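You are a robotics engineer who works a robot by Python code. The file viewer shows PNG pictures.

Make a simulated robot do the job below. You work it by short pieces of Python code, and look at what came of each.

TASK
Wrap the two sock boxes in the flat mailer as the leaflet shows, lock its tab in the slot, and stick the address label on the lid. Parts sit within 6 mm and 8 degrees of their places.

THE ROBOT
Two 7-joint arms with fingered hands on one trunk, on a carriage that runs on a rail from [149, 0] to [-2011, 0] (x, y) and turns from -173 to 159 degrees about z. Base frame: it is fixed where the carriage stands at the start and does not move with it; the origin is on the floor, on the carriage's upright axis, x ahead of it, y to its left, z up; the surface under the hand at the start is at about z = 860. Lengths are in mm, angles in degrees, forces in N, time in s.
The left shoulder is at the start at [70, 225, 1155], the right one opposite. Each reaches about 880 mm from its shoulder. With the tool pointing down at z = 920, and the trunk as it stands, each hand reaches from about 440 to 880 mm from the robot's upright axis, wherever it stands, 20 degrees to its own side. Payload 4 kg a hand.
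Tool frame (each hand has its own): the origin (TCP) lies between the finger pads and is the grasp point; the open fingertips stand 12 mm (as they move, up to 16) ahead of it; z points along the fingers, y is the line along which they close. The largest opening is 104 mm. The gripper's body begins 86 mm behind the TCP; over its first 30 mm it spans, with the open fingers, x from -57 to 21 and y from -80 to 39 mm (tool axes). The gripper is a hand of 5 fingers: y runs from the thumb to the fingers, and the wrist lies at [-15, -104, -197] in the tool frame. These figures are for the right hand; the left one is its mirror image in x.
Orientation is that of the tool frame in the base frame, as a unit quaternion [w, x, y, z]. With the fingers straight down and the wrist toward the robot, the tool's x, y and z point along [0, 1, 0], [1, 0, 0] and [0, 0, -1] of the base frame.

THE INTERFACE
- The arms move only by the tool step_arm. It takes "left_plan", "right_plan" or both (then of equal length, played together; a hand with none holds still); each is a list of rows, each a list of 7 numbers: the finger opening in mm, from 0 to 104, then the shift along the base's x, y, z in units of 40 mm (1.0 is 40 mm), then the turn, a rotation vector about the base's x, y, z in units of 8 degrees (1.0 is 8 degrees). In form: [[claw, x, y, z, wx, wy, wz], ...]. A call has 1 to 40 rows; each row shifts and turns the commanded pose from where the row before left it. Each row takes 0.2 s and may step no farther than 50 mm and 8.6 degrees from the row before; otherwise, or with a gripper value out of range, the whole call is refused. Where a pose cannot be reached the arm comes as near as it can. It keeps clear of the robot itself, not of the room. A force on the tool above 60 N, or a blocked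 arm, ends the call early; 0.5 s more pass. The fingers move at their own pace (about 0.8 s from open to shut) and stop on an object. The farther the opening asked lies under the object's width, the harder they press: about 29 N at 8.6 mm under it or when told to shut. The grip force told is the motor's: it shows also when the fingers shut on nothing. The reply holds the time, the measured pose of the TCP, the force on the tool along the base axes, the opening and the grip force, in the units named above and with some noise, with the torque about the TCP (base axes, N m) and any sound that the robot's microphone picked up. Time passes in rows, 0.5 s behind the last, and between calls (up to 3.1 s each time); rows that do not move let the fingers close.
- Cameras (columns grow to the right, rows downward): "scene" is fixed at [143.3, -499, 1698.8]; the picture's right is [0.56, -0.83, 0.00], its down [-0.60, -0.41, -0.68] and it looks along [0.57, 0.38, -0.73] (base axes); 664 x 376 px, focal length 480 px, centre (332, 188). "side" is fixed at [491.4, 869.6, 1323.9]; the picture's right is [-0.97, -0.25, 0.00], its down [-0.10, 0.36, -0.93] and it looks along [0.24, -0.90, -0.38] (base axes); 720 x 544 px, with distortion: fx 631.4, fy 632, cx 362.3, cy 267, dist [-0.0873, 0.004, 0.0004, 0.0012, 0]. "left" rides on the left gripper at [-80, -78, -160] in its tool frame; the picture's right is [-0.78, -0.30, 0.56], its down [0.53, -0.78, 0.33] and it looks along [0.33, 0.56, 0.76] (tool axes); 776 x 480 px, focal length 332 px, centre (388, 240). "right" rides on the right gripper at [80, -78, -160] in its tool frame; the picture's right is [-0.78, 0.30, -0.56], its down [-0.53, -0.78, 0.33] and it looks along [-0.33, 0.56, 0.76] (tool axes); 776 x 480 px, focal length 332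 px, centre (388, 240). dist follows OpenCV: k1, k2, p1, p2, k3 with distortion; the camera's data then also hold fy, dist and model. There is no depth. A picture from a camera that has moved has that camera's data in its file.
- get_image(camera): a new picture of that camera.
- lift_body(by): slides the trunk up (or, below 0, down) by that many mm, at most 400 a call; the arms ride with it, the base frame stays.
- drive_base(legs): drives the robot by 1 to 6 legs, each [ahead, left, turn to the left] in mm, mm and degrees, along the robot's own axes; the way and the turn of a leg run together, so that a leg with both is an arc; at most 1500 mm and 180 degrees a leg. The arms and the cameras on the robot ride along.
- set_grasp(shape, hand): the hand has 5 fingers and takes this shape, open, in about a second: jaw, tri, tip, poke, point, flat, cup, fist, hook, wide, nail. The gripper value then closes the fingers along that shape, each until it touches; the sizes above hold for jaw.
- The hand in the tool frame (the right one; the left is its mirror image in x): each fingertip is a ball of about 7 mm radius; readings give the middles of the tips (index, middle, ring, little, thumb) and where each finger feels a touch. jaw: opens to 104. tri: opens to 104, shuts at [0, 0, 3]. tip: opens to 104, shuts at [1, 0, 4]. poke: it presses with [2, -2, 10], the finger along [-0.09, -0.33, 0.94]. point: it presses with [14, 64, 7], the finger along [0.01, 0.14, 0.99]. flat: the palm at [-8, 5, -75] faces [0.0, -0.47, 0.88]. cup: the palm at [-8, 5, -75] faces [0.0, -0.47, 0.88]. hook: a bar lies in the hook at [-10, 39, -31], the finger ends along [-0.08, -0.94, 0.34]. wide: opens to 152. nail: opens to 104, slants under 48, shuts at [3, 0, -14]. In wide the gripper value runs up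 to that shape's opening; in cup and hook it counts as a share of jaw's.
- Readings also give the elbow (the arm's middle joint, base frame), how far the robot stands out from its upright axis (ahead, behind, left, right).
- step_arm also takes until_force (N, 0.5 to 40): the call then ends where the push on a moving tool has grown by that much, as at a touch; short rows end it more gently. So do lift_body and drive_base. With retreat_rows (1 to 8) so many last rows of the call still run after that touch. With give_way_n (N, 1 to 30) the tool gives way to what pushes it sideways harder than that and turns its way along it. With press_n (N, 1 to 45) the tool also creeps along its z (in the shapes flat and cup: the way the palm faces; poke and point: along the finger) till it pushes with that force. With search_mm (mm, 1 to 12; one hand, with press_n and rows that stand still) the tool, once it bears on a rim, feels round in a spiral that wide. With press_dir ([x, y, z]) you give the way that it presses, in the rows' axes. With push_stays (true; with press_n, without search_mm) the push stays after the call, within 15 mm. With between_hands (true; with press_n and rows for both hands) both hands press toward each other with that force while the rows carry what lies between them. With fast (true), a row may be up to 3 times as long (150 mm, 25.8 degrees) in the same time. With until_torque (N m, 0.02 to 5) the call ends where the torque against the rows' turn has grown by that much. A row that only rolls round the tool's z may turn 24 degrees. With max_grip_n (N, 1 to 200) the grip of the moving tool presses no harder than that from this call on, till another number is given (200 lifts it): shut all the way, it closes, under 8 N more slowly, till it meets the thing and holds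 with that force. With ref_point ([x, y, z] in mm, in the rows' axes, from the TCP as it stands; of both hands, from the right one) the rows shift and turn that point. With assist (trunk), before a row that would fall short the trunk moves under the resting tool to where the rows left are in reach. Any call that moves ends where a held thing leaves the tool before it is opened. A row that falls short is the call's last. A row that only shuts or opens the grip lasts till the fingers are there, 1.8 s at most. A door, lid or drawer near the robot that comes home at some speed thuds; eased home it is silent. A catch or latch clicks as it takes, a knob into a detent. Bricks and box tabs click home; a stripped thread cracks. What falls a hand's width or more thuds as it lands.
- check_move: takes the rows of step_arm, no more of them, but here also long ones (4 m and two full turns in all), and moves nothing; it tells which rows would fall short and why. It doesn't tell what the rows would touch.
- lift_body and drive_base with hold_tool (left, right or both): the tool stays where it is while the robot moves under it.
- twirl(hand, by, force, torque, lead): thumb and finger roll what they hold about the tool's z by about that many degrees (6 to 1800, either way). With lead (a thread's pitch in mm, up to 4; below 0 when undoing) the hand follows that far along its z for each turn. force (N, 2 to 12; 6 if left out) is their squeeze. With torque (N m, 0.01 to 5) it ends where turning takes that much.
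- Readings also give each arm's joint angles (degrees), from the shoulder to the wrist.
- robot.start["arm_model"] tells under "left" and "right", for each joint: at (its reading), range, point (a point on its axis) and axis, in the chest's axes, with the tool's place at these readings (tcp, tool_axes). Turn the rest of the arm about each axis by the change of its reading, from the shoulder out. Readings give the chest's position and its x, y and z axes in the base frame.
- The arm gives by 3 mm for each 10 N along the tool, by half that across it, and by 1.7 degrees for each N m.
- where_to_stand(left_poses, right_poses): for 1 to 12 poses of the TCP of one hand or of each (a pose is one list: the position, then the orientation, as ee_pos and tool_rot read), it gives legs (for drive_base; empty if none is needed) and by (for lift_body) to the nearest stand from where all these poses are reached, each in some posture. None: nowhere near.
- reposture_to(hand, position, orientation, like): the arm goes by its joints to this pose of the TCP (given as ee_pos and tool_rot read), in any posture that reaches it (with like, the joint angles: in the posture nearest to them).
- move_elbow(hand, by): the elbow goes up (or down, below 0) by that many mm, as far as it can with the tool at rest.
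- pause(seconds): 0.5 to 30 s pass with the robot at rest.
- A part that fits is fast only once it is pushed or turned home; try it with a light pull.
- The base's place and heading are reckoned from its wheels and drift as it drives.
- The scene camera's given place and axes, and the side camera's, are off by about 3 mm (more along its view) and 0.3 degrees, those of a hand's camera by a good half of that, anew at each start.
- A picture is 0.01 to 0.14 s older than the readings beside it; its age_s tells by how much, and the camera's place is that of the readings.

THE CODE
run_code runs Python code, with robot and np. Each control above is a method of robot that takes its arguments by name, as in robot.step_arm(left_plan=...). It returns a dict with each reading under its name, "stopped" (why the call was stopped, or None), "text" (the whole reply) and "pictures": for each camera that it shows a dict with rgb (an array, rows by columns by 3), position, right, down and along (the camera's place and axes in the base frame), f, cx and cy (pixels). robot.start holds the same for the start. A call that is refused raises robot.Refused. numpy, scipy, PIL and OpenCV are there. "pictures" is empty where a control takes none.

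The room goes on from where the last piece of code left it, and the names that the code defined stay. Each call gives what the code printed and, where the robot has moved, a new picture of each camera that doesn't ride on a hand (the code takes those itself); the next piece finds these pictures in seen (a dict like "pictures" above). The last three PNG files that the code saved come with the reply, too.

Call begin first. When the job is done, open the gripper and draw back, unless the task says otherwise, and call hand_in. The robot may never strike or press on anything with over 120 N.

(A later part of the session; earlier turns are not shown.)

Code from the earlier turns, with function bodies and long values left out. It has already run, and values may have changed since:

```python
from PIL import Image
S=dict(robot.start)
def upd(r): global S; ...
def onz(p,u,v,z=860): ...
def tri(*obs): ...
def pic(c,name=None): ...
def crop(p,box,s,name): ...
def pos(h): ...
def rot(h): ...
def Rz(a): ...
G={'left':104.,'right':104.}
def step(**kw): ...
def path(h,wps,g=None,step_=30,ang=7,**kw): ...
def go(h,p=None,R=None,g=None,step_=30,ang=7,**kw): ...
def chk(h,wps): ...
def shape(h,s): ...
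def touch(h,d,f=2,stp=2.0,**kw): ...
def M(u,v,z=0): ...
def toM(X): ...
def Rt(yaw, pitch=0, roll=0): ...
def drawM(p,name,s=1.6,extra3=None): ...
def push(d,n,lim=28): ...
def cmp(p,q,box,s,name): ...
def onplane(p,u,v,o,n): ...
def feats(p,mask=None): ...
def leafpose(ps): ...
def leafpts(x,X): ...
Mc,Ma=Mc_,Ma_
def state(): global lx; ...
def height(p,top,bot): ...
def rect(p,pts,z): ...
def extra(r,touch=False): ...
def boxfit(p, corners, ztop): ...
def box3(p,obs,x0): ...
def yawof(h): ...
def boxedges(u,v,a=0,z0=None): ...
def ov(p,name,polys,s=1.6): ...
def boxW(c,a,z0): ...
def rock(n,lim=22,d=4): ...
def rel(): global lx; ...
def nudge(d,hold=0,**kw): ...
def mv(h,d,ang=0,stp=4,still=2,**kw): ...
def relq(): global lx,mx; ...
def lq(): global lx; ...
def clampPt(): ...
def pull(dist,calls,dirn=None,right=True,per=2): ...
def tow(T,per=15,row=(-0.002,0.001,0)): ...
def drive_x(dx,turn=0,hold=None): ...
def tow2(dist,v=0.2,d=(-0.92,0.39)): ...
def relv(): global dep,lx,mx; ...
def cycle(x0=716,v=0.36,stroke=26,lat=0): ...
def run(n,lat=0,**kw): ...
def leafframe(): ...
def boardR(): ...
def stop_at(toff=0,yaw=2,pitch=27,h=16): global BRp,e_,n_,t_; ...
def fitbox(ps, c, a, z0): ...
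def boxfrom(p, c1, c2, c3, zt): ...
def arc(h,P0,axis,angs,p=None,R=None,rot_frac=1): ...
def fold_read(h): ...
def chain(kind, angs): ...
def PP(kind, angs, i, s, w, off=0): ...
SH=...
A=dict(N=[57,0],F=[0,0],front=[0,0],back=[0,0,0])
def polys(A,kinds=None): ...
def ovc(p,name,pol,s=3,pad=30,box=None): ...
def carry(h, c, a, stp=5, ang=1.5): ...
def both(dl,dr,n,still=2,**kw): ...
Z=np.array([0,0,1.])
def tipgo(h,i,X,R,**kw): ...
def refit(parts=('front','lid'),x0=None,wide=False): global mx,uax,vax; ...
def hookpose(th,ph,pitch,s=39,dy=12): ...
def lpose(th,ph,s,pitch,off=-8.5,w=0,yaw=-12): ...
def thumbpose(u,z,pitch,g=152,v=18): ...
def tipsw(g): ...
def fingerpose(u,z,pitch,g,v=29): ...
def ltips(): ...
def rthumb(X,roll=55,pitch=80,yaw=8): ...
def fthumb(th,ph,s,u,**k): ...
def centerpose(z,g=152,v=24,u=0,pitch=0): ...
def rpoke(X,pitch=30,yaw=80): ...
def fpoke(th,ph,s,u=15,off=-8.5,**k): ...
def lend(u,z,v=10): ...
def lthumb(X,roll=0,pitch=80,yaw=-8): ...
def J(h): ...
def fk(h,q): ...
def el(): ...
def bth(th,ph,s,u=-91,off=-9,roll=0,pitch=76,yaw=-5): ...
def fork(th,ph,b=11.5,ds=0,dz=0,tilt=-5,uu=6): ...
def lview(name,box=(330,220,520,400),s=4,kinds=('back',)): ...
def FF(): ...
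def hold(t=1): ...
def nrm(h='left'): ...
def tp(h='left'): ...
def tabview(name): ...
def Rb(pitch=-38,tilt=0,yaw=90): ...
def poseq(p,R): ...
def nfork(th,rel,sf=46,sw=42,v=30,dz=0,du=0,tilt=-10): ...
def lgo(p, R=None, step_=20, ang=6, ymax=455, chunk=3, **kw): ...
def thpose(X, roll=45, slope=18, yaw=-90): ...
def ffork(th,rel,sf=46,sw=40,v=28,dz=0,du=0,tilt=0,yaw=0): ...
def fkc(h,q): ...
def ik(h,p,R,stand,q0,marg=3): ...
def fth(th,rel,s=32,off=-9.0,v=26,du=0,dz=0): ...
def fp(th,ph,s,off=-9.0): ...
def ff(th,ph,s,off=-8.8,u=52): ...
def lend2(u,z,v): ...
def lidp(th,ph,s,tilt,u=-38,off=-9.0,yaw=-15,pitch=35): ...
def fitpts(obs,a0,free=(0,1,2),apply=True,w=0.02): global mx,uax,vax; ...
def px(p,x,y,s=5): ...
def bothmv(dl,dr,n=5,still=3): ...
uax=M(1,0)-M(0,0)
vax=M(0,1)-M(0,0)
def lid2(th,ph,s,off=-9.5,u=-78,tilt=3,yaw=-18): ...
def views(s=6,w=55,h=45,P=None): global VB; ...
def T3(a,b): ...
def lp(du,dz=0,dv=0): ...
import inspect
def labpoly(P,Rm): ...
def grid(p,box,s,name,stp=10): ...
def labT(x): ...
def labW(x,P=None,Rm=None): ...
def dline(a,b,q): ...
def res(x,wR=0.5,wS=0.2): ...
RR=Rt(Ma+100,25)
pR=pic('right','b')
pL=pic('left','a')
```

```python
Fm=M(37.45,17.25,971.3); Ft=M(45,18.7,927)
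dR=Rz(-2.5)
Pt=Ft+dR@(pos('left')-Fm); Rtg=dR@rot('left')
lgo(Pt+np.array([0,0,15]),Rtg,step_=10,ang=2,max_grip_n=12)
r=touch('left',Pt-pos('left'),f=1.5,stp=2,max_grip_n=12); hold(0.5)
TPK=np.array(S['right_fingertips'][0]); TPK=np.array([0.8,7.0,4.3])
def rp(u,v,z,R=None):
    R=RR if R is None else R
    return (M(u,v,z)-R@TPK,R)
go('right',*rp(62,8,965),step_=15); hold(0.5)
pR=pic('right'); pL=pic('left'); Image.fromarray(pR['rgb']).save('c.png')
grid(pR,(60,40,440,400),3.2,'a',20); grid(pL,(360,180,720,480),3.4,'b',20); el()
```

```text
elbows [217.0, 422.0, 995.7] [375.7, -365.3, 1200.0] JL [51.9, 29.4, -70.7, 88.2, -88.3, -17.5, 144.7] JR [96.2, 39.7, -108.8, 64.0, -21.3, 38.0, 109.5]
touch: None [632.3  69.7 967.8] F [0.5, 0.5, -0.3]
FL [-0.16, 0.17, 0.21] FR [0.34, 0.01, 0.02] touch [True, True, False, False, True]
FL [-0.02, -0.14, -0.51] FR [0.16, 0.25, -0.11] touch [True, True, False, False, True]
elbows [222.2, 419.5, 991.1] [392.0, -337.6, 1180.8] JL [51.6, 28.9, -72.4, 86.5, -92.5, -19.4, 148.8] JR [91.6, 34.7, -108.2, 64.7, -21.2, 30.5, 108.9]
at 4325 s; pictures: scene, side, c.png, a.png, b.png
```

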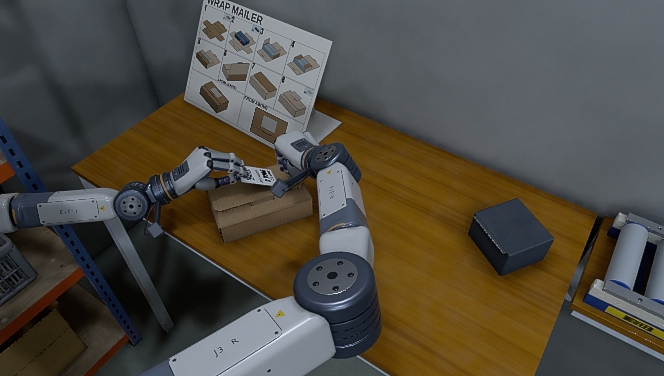

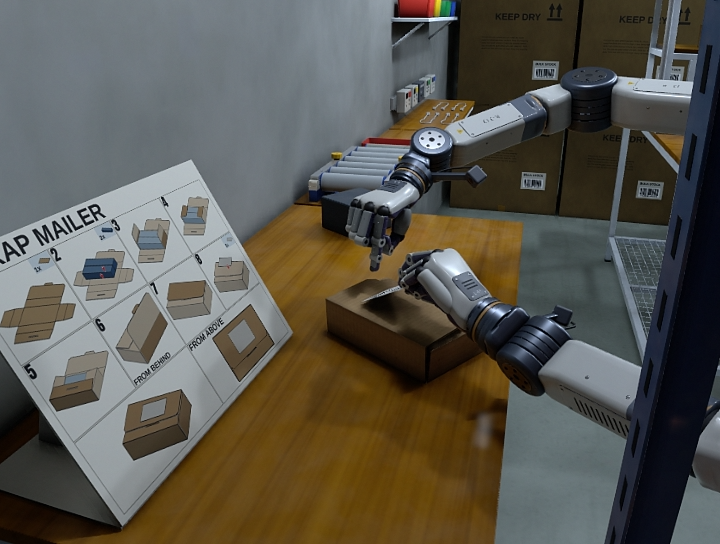

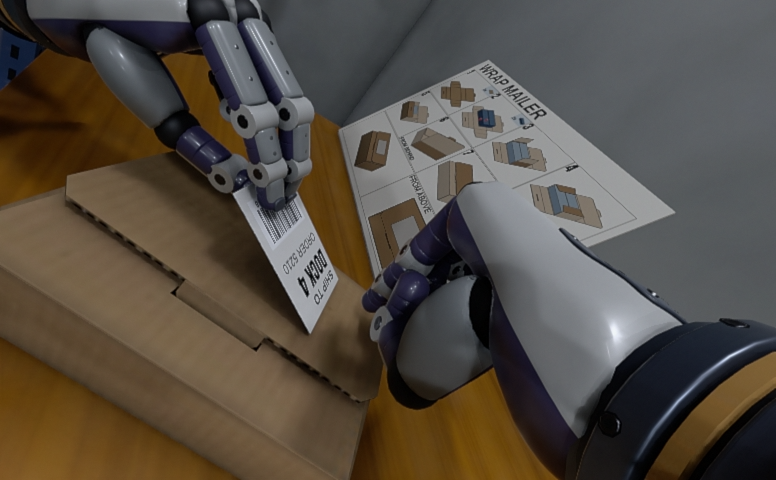

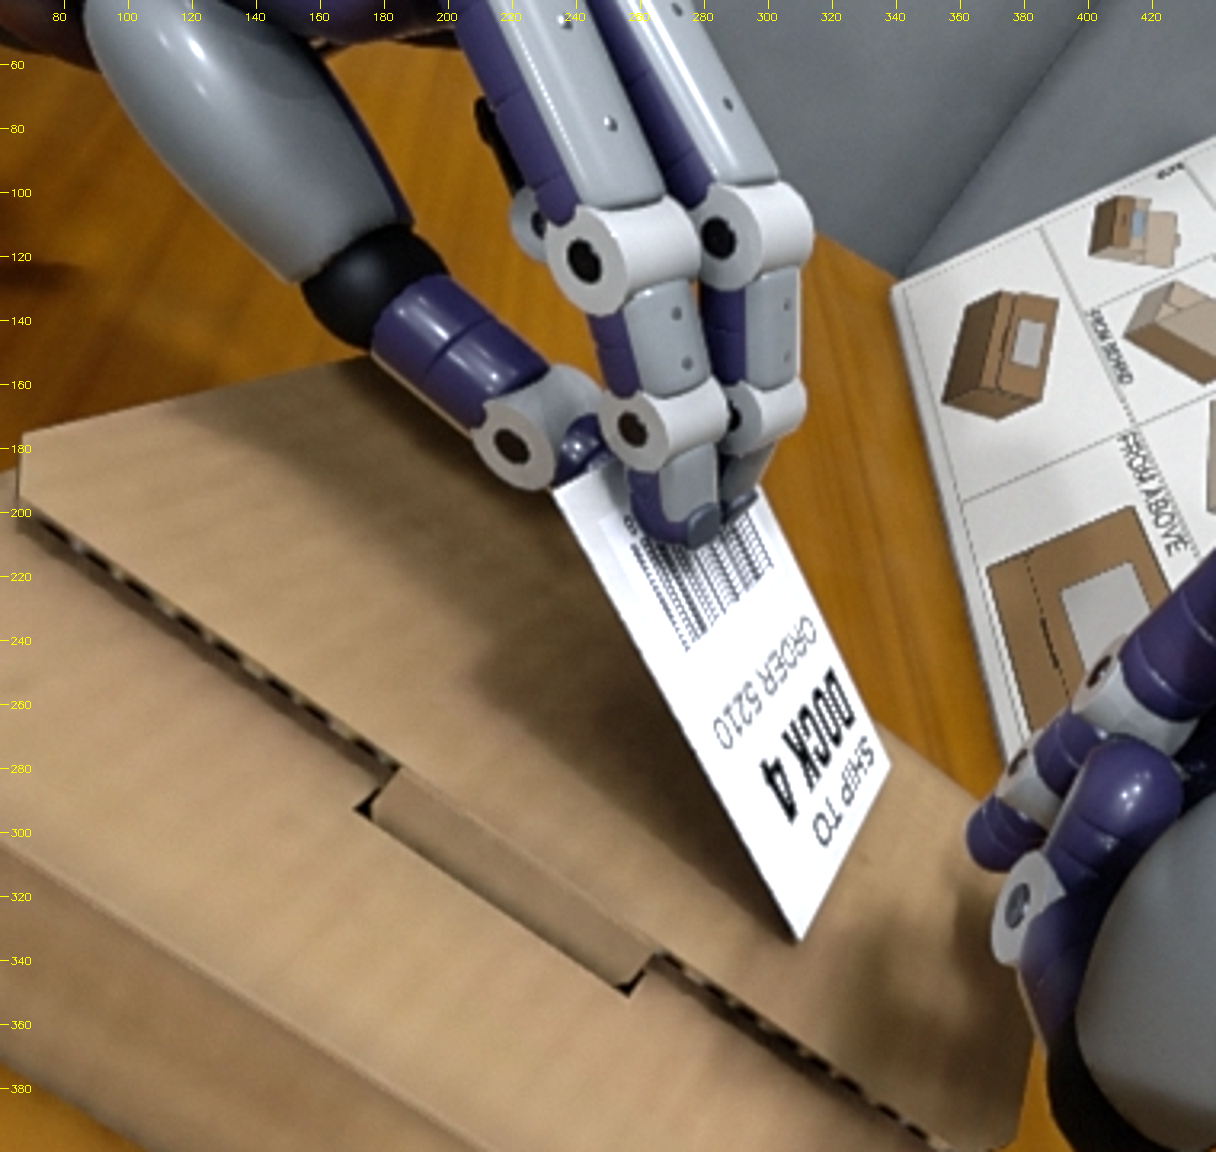

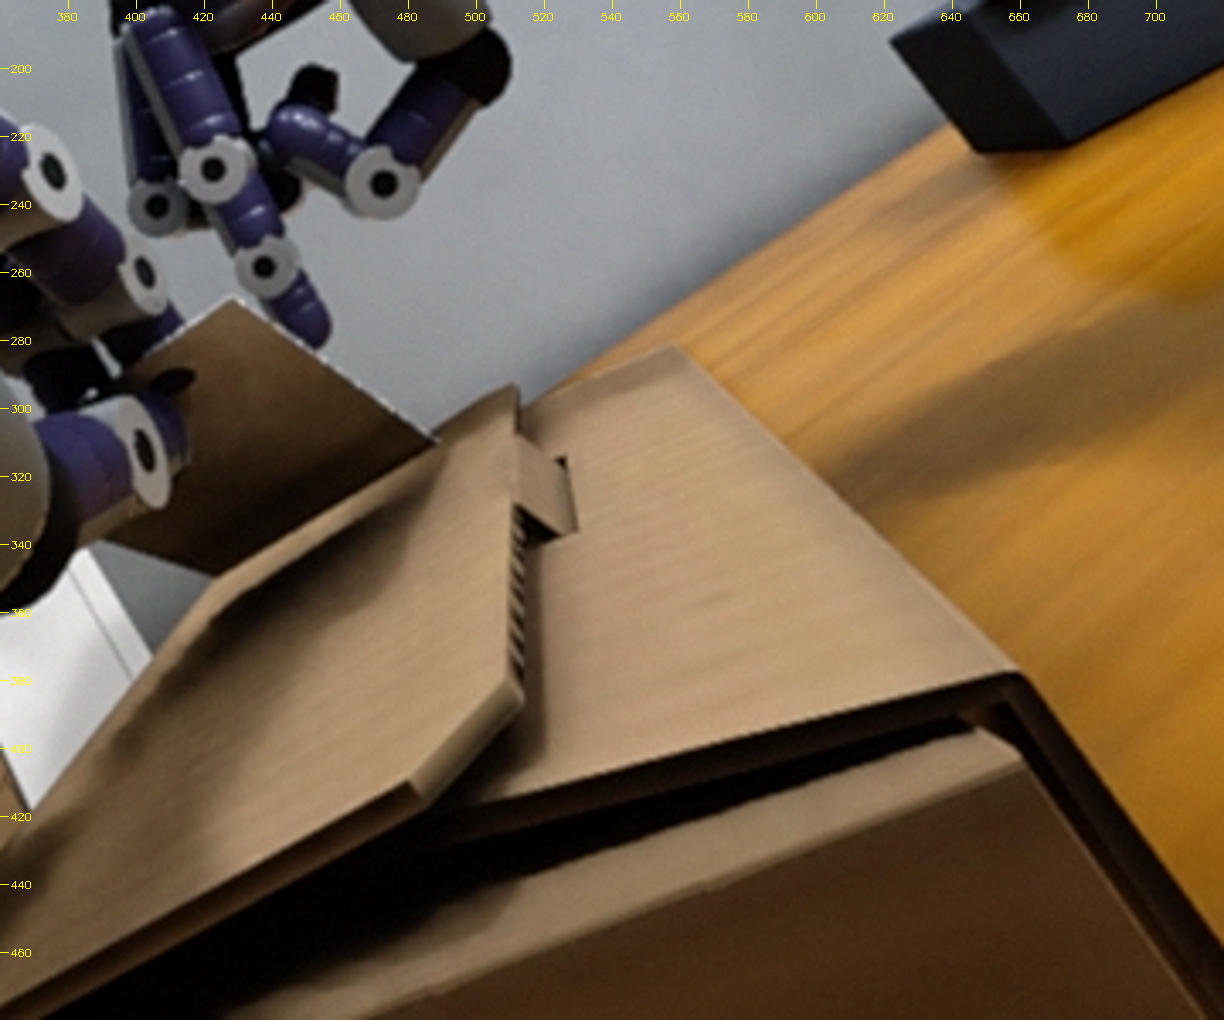

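```python
def T2(lst):
    o={}
    for nm,a,b in lst:
        X,e=tri((pR,*a),(pL,*b)); o[nm]=X; print(nm,np.round(np.r_[toM(X)[:2],X[2]],1),np.round(e,1))
    return o
o=T2([('tabF',(264.5,338),(512.5,307.5)),('tabN',(185.5,279),(511,328.5)),('slotF',(256.5,351.5),(526.8,313.7)),('slotN',(171,293),(530,336)),('chN1',(67.5,176),(480.5,409.5)),('chN2',(66,195),(509,379)),
 ('labN-',(233,193),(428.5,267.7)),('labF-',(310,334),(489,309.8)),('labF+',(339,279),(424,349.7))])
tp('right')
```

```text
tabF [ 23.7 -31.  927. ] [0.3 0.3]
tabN [-25.6 -29.1 926.8] [0.7 0.7]
slotF [ 24.8 -35.8 919.7] [1. 1.]
slotN [-26.4 -35.  919.8] [0.8 0.8]
chN1 [-100.3  -17.9  925.9] [0.6 0.6]
chN2 [-90.2 -28.3 927. ] [0.7 0.7]
labN- [-32.4 -11.2 974.4] [0.2 0.2]
labF- [ 43.6 -14.2 929.9] [0.3 0.3]
labF+ [ 44.6  45.3 927. ] [0.6 0.6]
[[61.3, 2.6, 964.5], [77.1, -20.4, 1008.3], [93.9, -24.2, 1014.0], [107.2, -26.8, 1018.0], [62.2, -19.9, 1002.8]] 0.0 0.1
at 4325 s; pictures: none, as the robot has not moved
```

```python
r=mv('left',0.9*vax-4.5*Z,ang=0.4,stp=1.2,still=3,max_grip_n=12); print(r.get('heard'))
path('right',[rp(50,21,958),rp(37.5,21,946)],step_=6); hold(0.5); tp('right')
pR=pic('right'); pL=pic('left')
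grid(pR,(140,100,440,400),3.6,'a',20); grid(pL,(340,220,600,440),4.4,'b',20)
```

```text
[634.2  69.6 963.9] [-0.38, 0.19, 0.12] [0.01, 0.01, -0.01]
None
FL [-1.93, 1.28, -0.03] FR [2.99, -1.08, 3.62] touch [True, True, False, False, True]
[[40.1, 14.6, 948.0], [54.7, -9.7, 991.1], [71.5, -13.6, 996.8], [84.8, -16.3, 1000.8], [39.9, -9.1, 985.5]] 0.0 0.1
at 4329 s; pictures: scene, side, a.png, b.png
```

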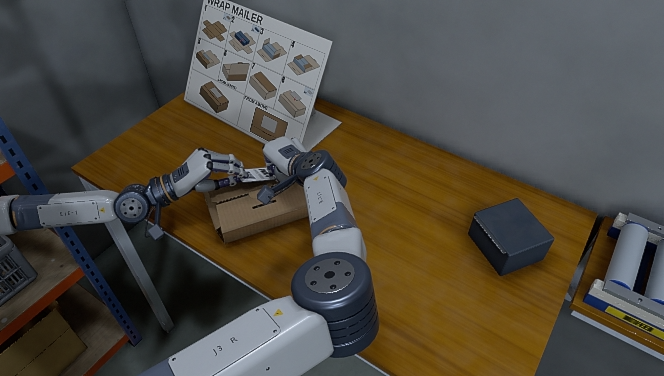

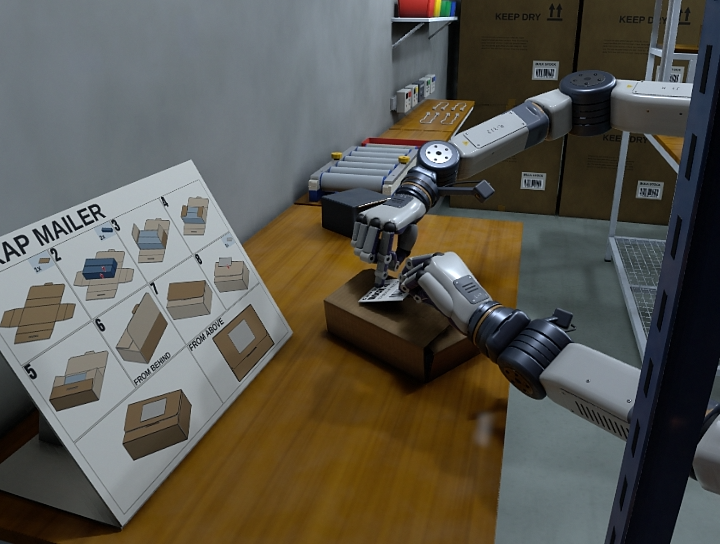

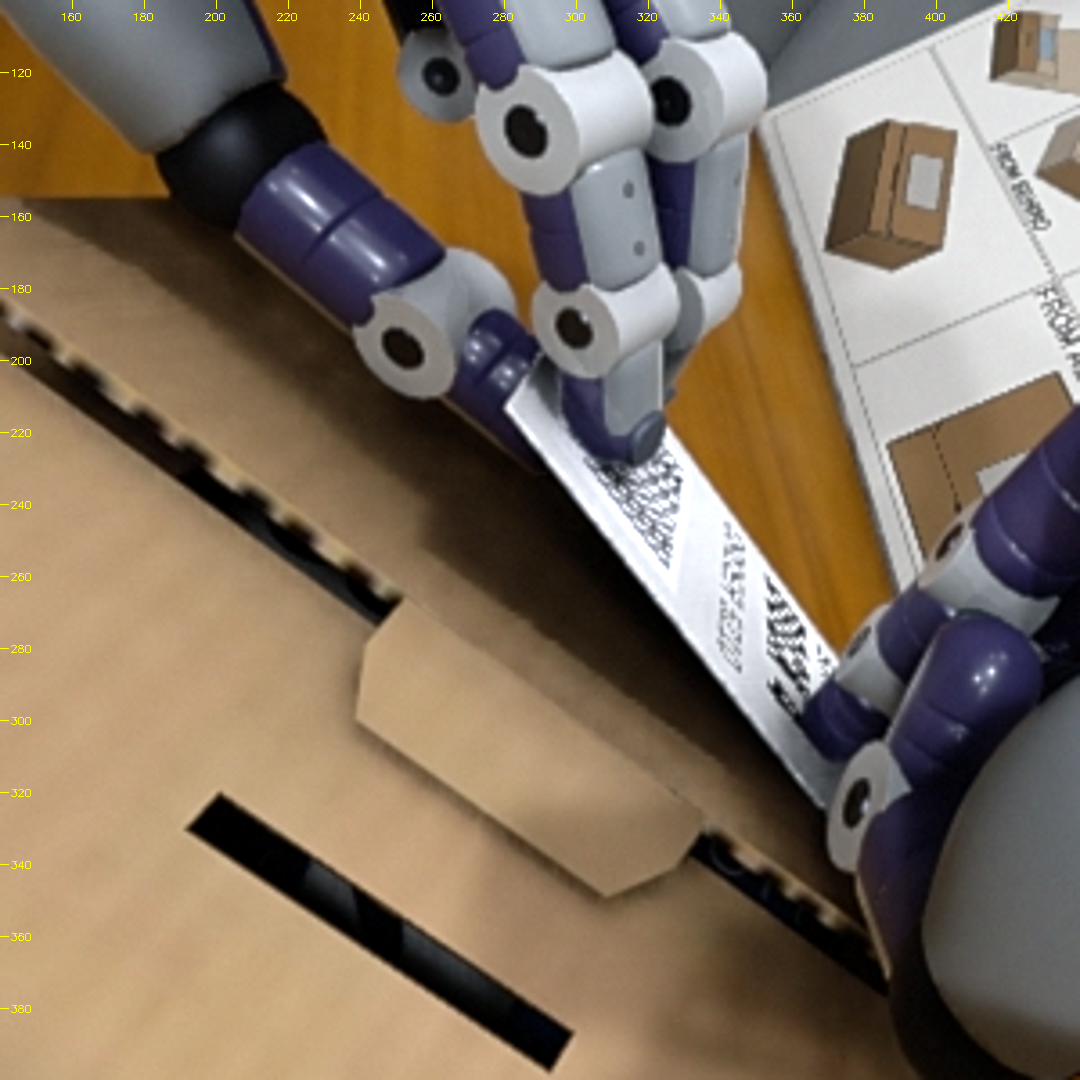

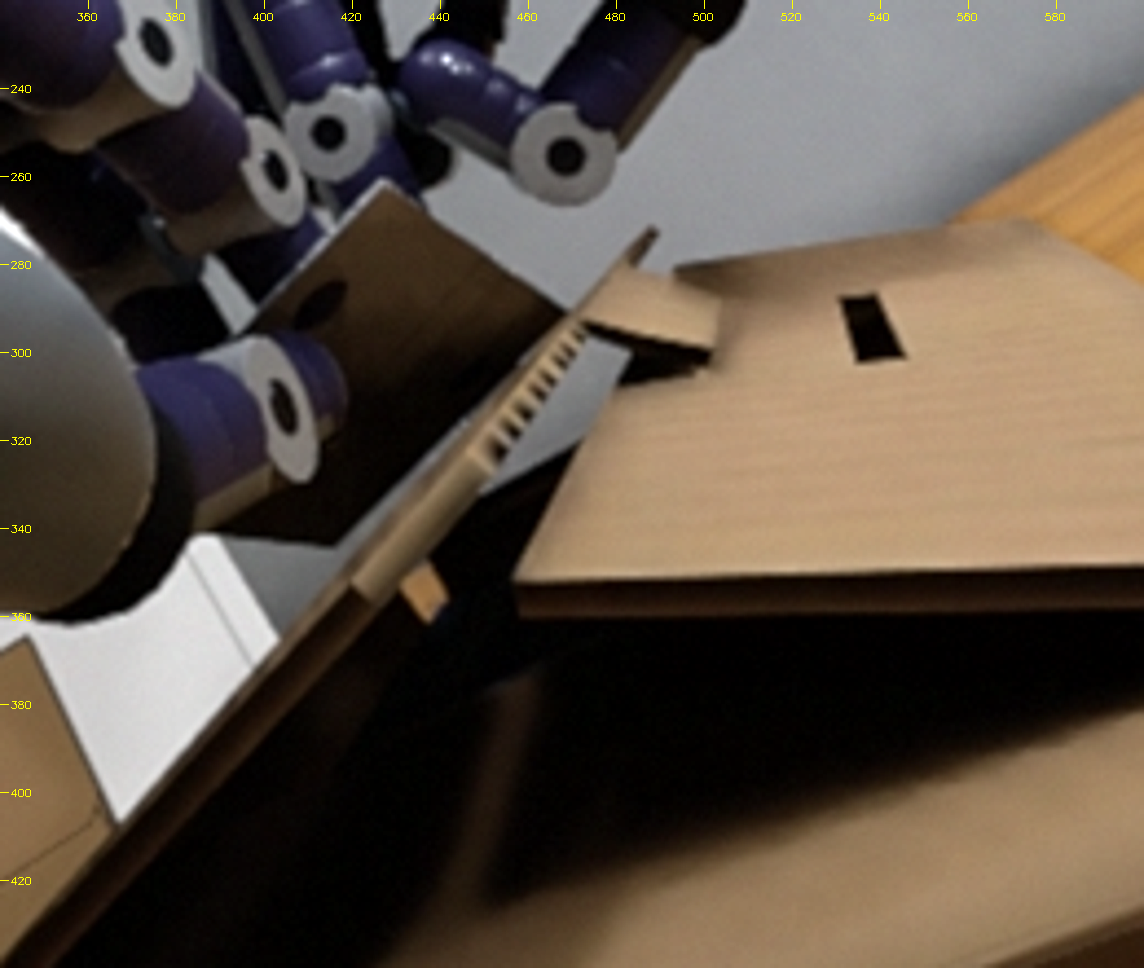

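```python
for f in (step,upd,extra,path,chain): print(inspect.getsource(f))
print(S['heard']); print(S['text'][-1500:])
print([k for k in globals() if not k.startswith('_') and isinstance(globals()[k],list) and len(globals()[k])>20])
Image.fromarray(pR['rgb']).resize((1164,720),Image.BICUBIC).save('a.png'); Image.fromarray(pL['rgb']).resize((1164,720),Image.BICUBIC).save('b.png')
crop(seen['side'],(300,220,520,400),5,'c')
```

```text
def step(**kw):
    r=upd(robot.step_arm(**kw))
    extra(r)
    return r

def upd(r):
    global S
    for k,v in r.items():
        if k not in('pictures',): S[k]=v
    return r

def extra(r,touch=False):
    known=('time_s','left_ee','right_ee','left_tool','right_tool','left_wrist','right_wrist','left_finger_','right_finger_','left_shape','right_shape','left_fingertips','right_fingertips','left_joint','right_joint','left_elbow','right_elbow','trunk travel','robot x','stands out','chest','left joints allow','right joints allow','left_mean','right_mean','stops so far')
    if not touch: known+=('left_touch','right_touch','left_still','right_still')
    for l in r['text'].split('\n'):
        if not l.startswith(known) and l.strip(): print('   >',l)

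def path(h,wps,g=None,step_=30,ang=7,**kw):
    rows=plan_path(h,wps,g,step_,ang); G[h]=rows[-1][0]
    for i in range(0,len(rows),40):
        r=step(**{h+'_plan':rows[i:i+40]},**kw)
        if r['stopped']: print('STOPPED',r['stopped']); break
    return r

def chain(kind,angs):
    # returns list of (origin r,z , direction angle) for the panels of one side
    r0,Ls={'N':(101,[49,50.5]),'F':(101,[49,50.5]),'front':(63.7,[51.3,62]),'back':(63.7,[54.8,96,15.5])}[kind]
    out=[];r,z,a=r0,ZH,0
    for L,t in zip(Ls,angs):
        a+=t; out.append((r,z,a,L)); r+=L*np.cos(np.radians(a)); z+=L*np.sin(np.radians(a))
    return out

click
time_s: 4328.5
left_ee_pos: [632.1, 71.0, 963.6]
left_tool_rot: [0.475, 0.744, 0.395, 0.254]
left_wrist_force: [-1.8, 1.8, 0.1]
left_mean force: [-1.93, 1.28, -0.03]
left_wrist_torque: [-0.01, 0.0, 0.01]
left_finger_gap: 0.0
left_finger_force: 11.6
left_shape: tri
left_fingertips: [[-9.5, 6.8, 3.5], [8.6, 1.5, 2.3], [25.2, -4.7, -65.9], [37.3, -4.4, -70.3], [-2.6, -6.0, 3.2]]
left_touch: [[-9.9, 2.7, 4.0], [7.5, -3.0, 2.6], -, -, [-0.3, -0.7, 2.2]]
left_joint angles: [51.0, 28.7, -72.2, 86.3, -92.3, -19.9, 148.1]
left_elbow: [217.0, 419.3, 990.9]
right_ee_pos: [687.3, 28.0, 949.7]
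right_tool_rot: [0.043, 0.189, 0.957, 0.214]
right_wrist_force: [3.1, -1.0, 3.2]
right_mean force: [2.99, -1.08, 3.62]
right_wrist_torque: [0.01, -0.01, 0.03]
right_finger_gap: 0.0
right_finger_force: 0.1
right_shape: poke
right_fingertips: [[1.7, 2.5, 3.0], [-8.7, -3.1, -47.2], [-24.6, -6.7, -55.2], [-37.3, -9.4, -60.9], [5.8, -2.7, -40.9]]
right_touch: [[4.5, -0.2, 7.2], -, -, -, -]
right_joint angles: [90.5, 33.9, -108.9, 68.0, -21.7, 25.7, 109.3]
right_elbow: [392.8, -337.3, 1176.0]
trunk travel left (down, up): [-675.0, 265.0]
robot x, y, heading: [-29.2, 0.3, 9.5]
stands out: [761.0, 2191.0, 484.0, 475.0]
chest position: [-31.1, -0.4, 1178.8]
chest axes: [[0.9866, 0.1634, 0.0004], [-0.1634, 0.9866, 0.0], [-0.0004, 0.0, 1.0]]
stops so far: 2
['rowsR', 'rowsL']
at 4329 s; pictures: a.png, b.png, c.png
```

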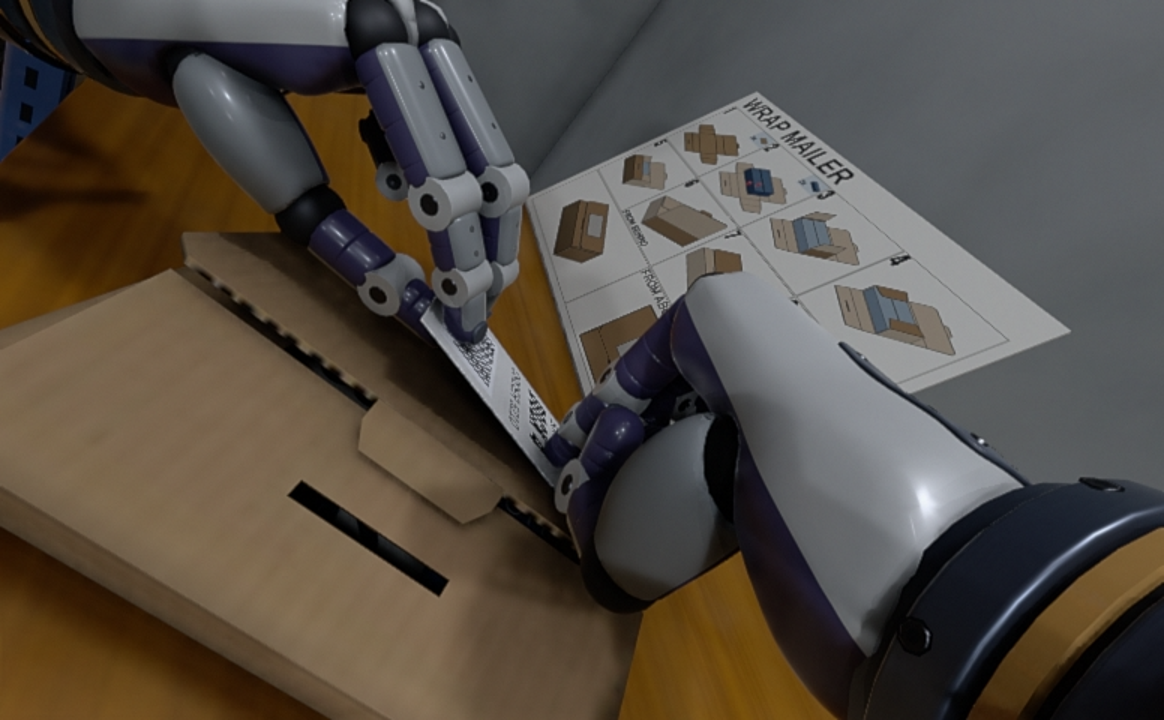

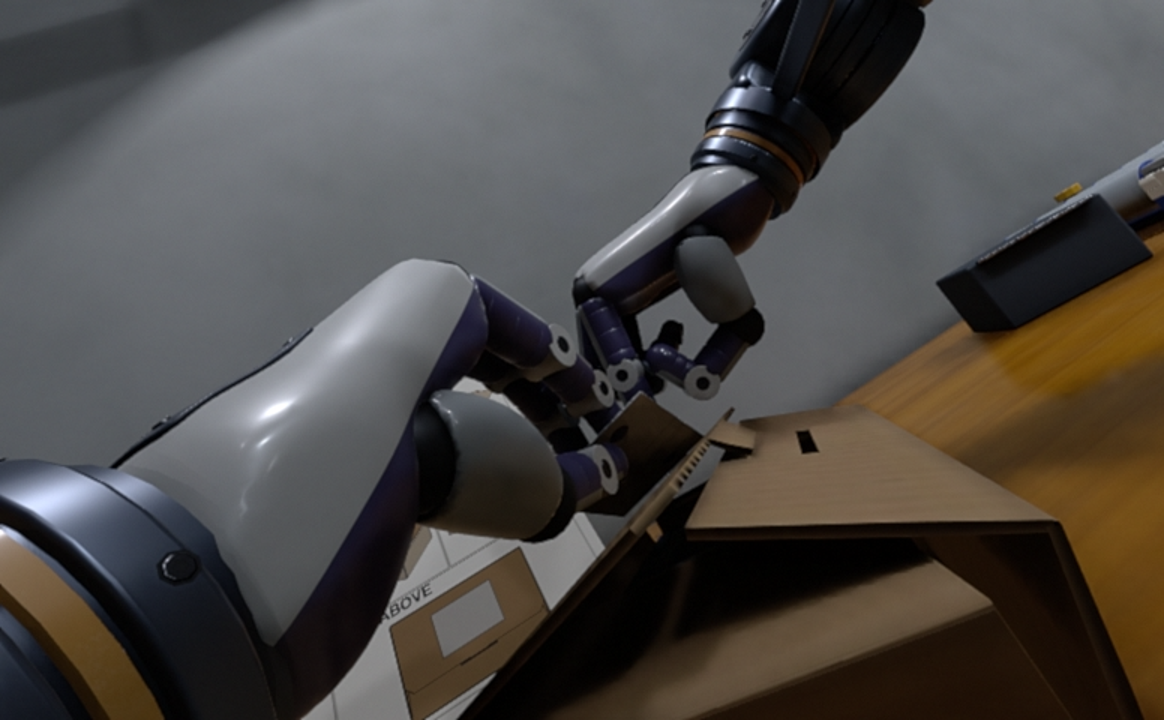

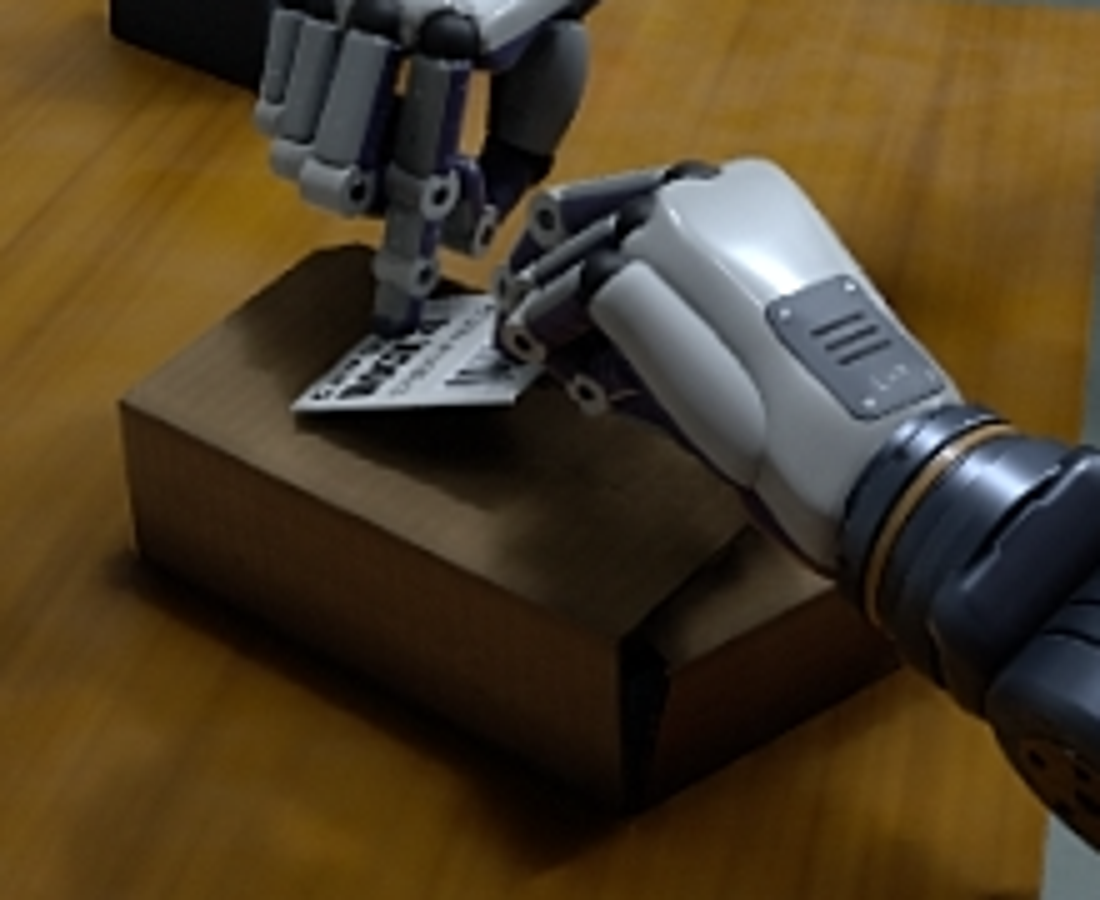

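```python
o=T2([('labN-',(280,211.5),(427.5,261)),('labF-',(369,324.5),(468,291)),('tabF',(335,329),(481.5,280.5)),('tabN',(251.5,266),(472.5,292.5)),('tipF',(308.5,349),(503.5,287.5)),('tipN',(239,299.5),(501.5,299))])
for k in range(4):
    r=mv('right',4*uax-1.2*Z,stp=1.5,still=2); print('   L',S['left_mean force'],S['left_wrist_torque'],r.get('right_touch'))
tp('right')
pR=pic('right'); pL=pic('left'); pd=pic('side')
grid(pR,(140,100,440,400),3.6,'a',20); grid(pL,(340,220,600,440),4.4,'b',20); crop(pd,(300,220,520,400),5,'c')
```

```text
labN- [-30.9 -11.3 973.1] [0.8 0.8]
labF- [ 39.4  -6.6 945.6] [0.9 0.9]
tabF [ 22.8 -22.5 947. ] [0.8 0.8]
tabN [-25.6 -21.7 947. ] [0.6 0.6]
tipF [ 18.2 -32.4 936.8] [0.7 0.7]
tipN [-20.2 -31.9 936.4] [0.4 0.4]
[688.   28.9 950. ] [-0.03, 0.69, 4.53] [0.0, 0.02, -0.01]
   L [0.1, 0.12, -0.18] [-0.07, -0.01, 0.04] [[4.4, -3.0, 6.7], None, None, None, None]
[690.9  25.3 948.3] [-0.18, 1.27, 4.46] [0.02, 0.02, -0.01]
   L [0.35, 0.15, -0.52] [-0.07, 0.0, 0.06] [[4.2, -2.7, 7.0], None, None, None, None]
[695.3  22.4 945.7] [0.0, 1.05, 3.75] [0.01, 0.02, 0.0]
   L [0.64, 0.03, -0.16] [-0.07, 0.01, 0.07] [[4.1, 0.2, 8.8], None, None, None, None]
[698.1  22.3 945.8] [-0.15, 1.41, 3.83] [0.02, 0.03, -0.02]
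   L [0.93, -0.18, -0.19] [-0.04, 0.03, 0.06] [[4.0, -2.0, 7.3], None, None, None, None]
[[52.4, 14.6, 942.5], [67.1, -8.6, 987.2], [83.9, -12.4, 992.9], [97.2, -15.0, 996.9], [52.3, -8.1, 981.7]] 0.0 0.0
at 4334 s; pictures: scene, side, a.png, b.png, c.png
```

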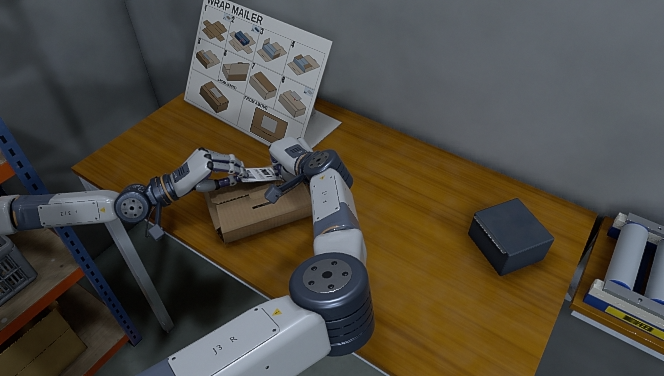

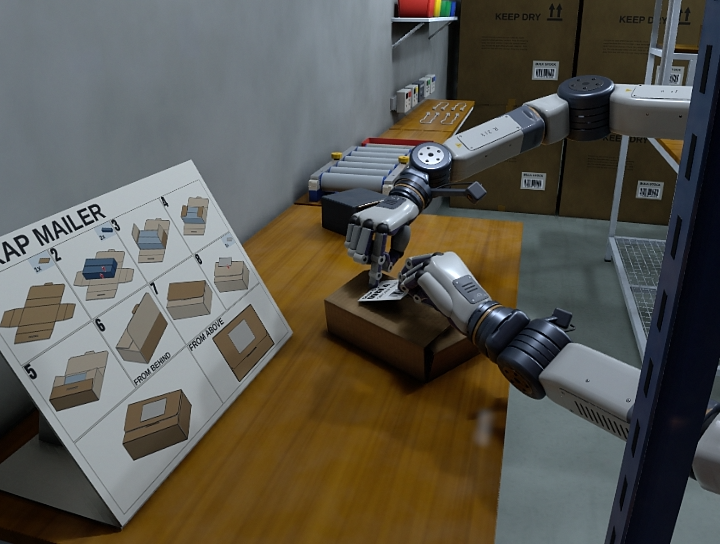

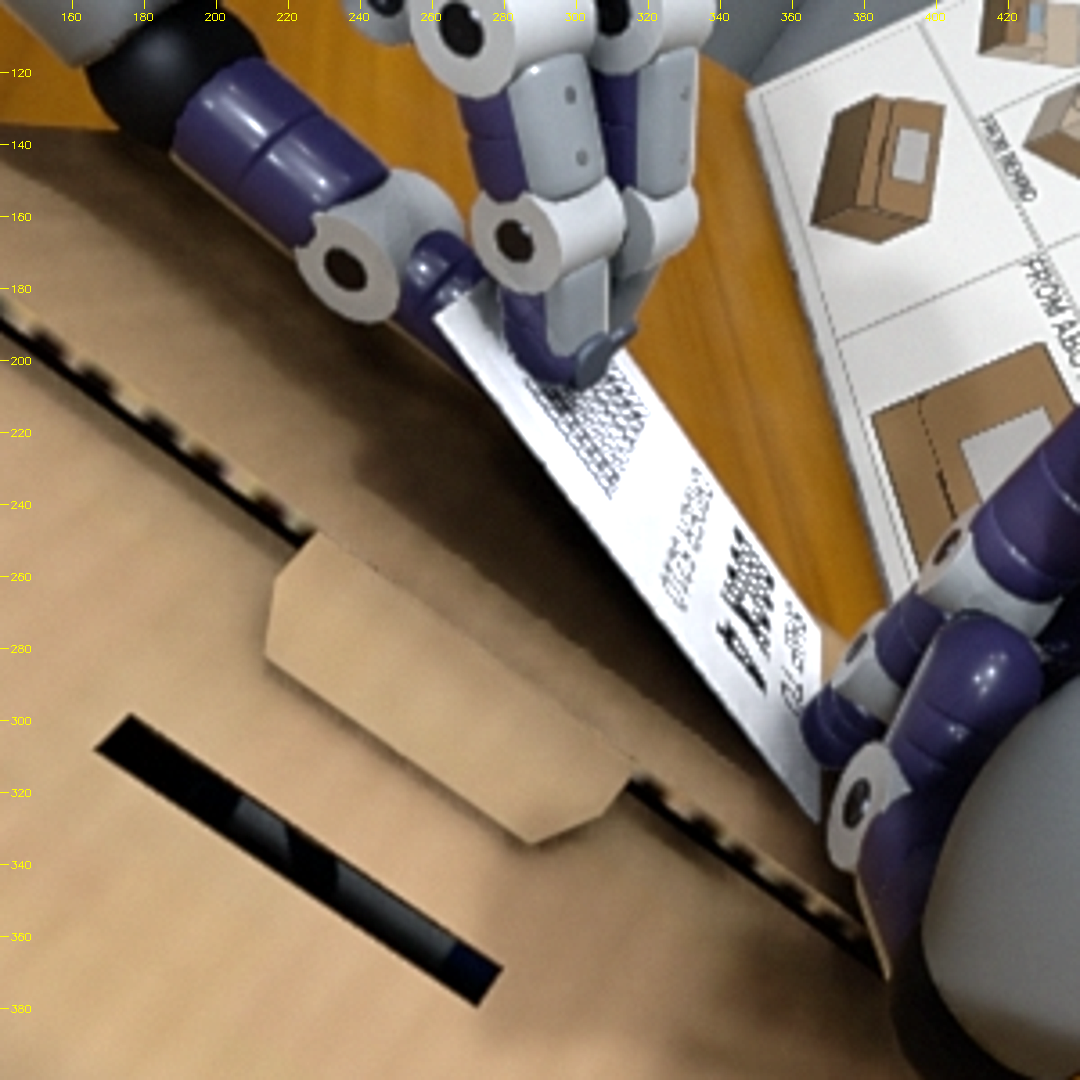

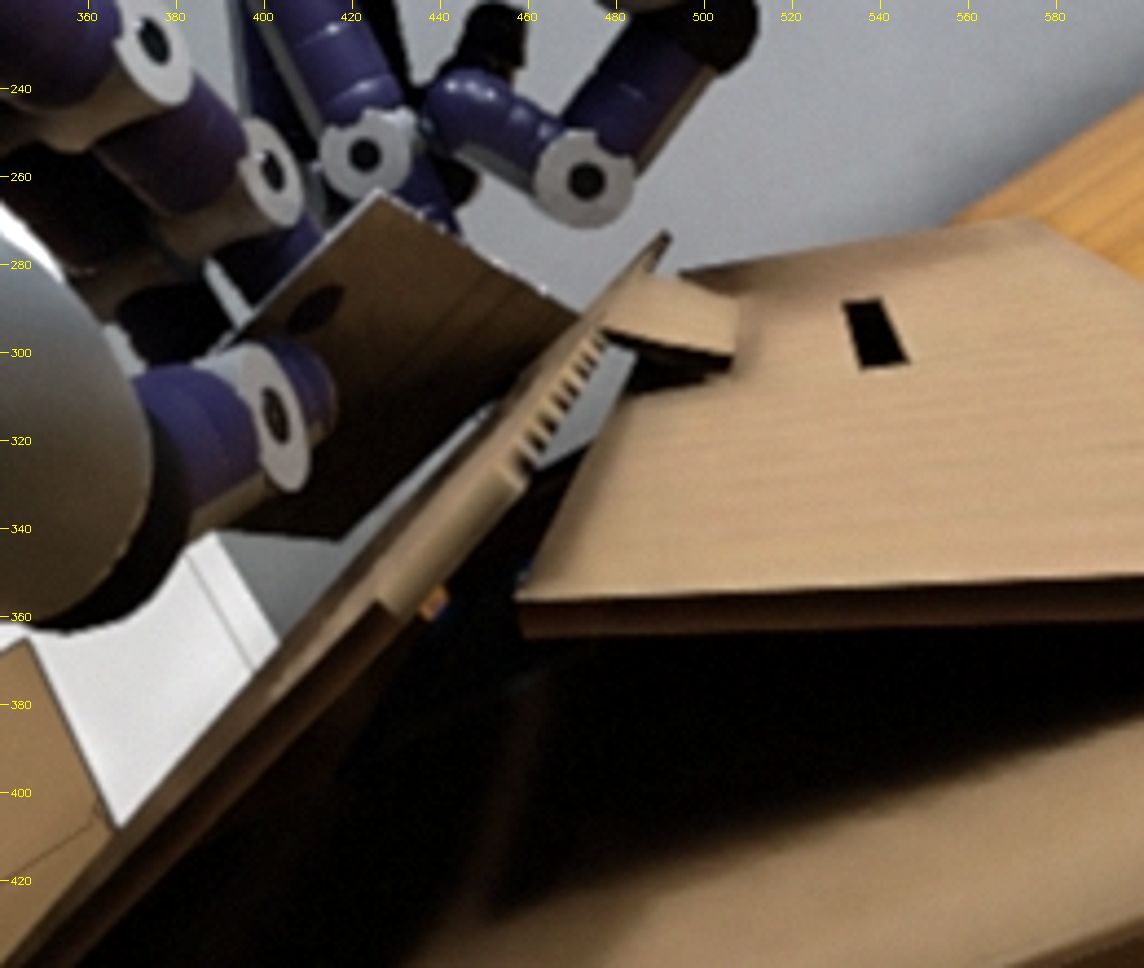

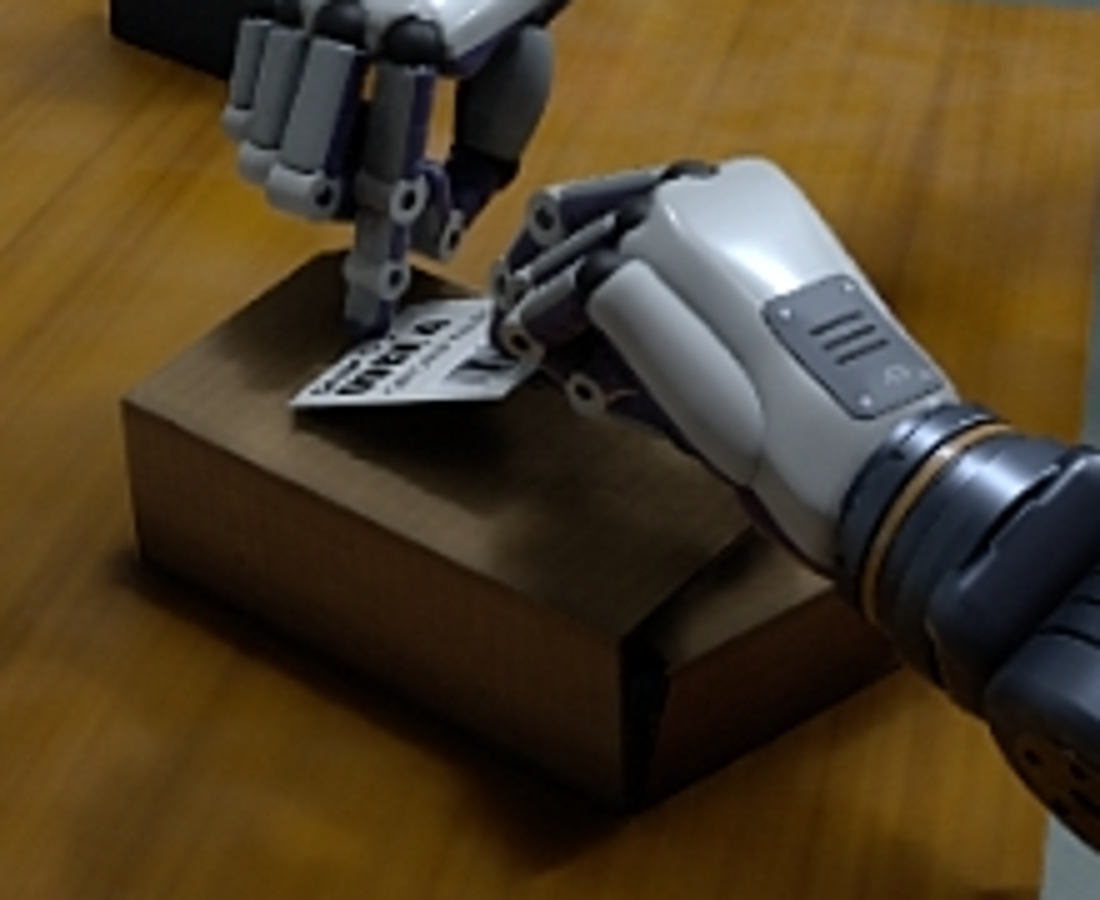

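```python
r=mv('right',6*uax-1*Z,stp=1.5,still=2)
for k in range(4):
    r=mv('left',4*Z,stp=1.5,still=2,max_grip_n=12); print('   R',S['right_mean force'])
    if np.linalg.norm(S['left_mean force'])>2.5: break
pR=pic('right'); pL=pic('left'); pd=pic('side')
grid(pR,(100,60,440,400),3.2,'a',20); grid(pL,(340,220,600,440),4.4,'b',20); crop(pd,(300,220,520,400),5,'c')
```

```text
[704.   19.2 943.7] [-0.33, 0.86, 2.19] [0.01, 0.0, -0.03]
[634.4  70.9 967.5] [0.58, 0.15, 1.01] [0.02, -0.02, 0.05]
   R [-0.23, 0.0, 1.78]
[633.   70.9 971.3] [0.14, 0.12, 0.29] [0.02, -0.03, -0.01]
   R [0.05, 1.33, 2.16]
[632.   70.2 975.1] [-0.28, 0.5, -0.08] [-0.01, -0.03, 0.01]
   R [0.7, 0.6, 1.87]
[633.1  71.3 978.8] [0.12, 0.14, -0.41] [-0.02, 0.04, -0.01]
   R [0.21, 1.23, 1.94]
at 4339 s; pictures: scene, side, a.png, b.png, c.png
```

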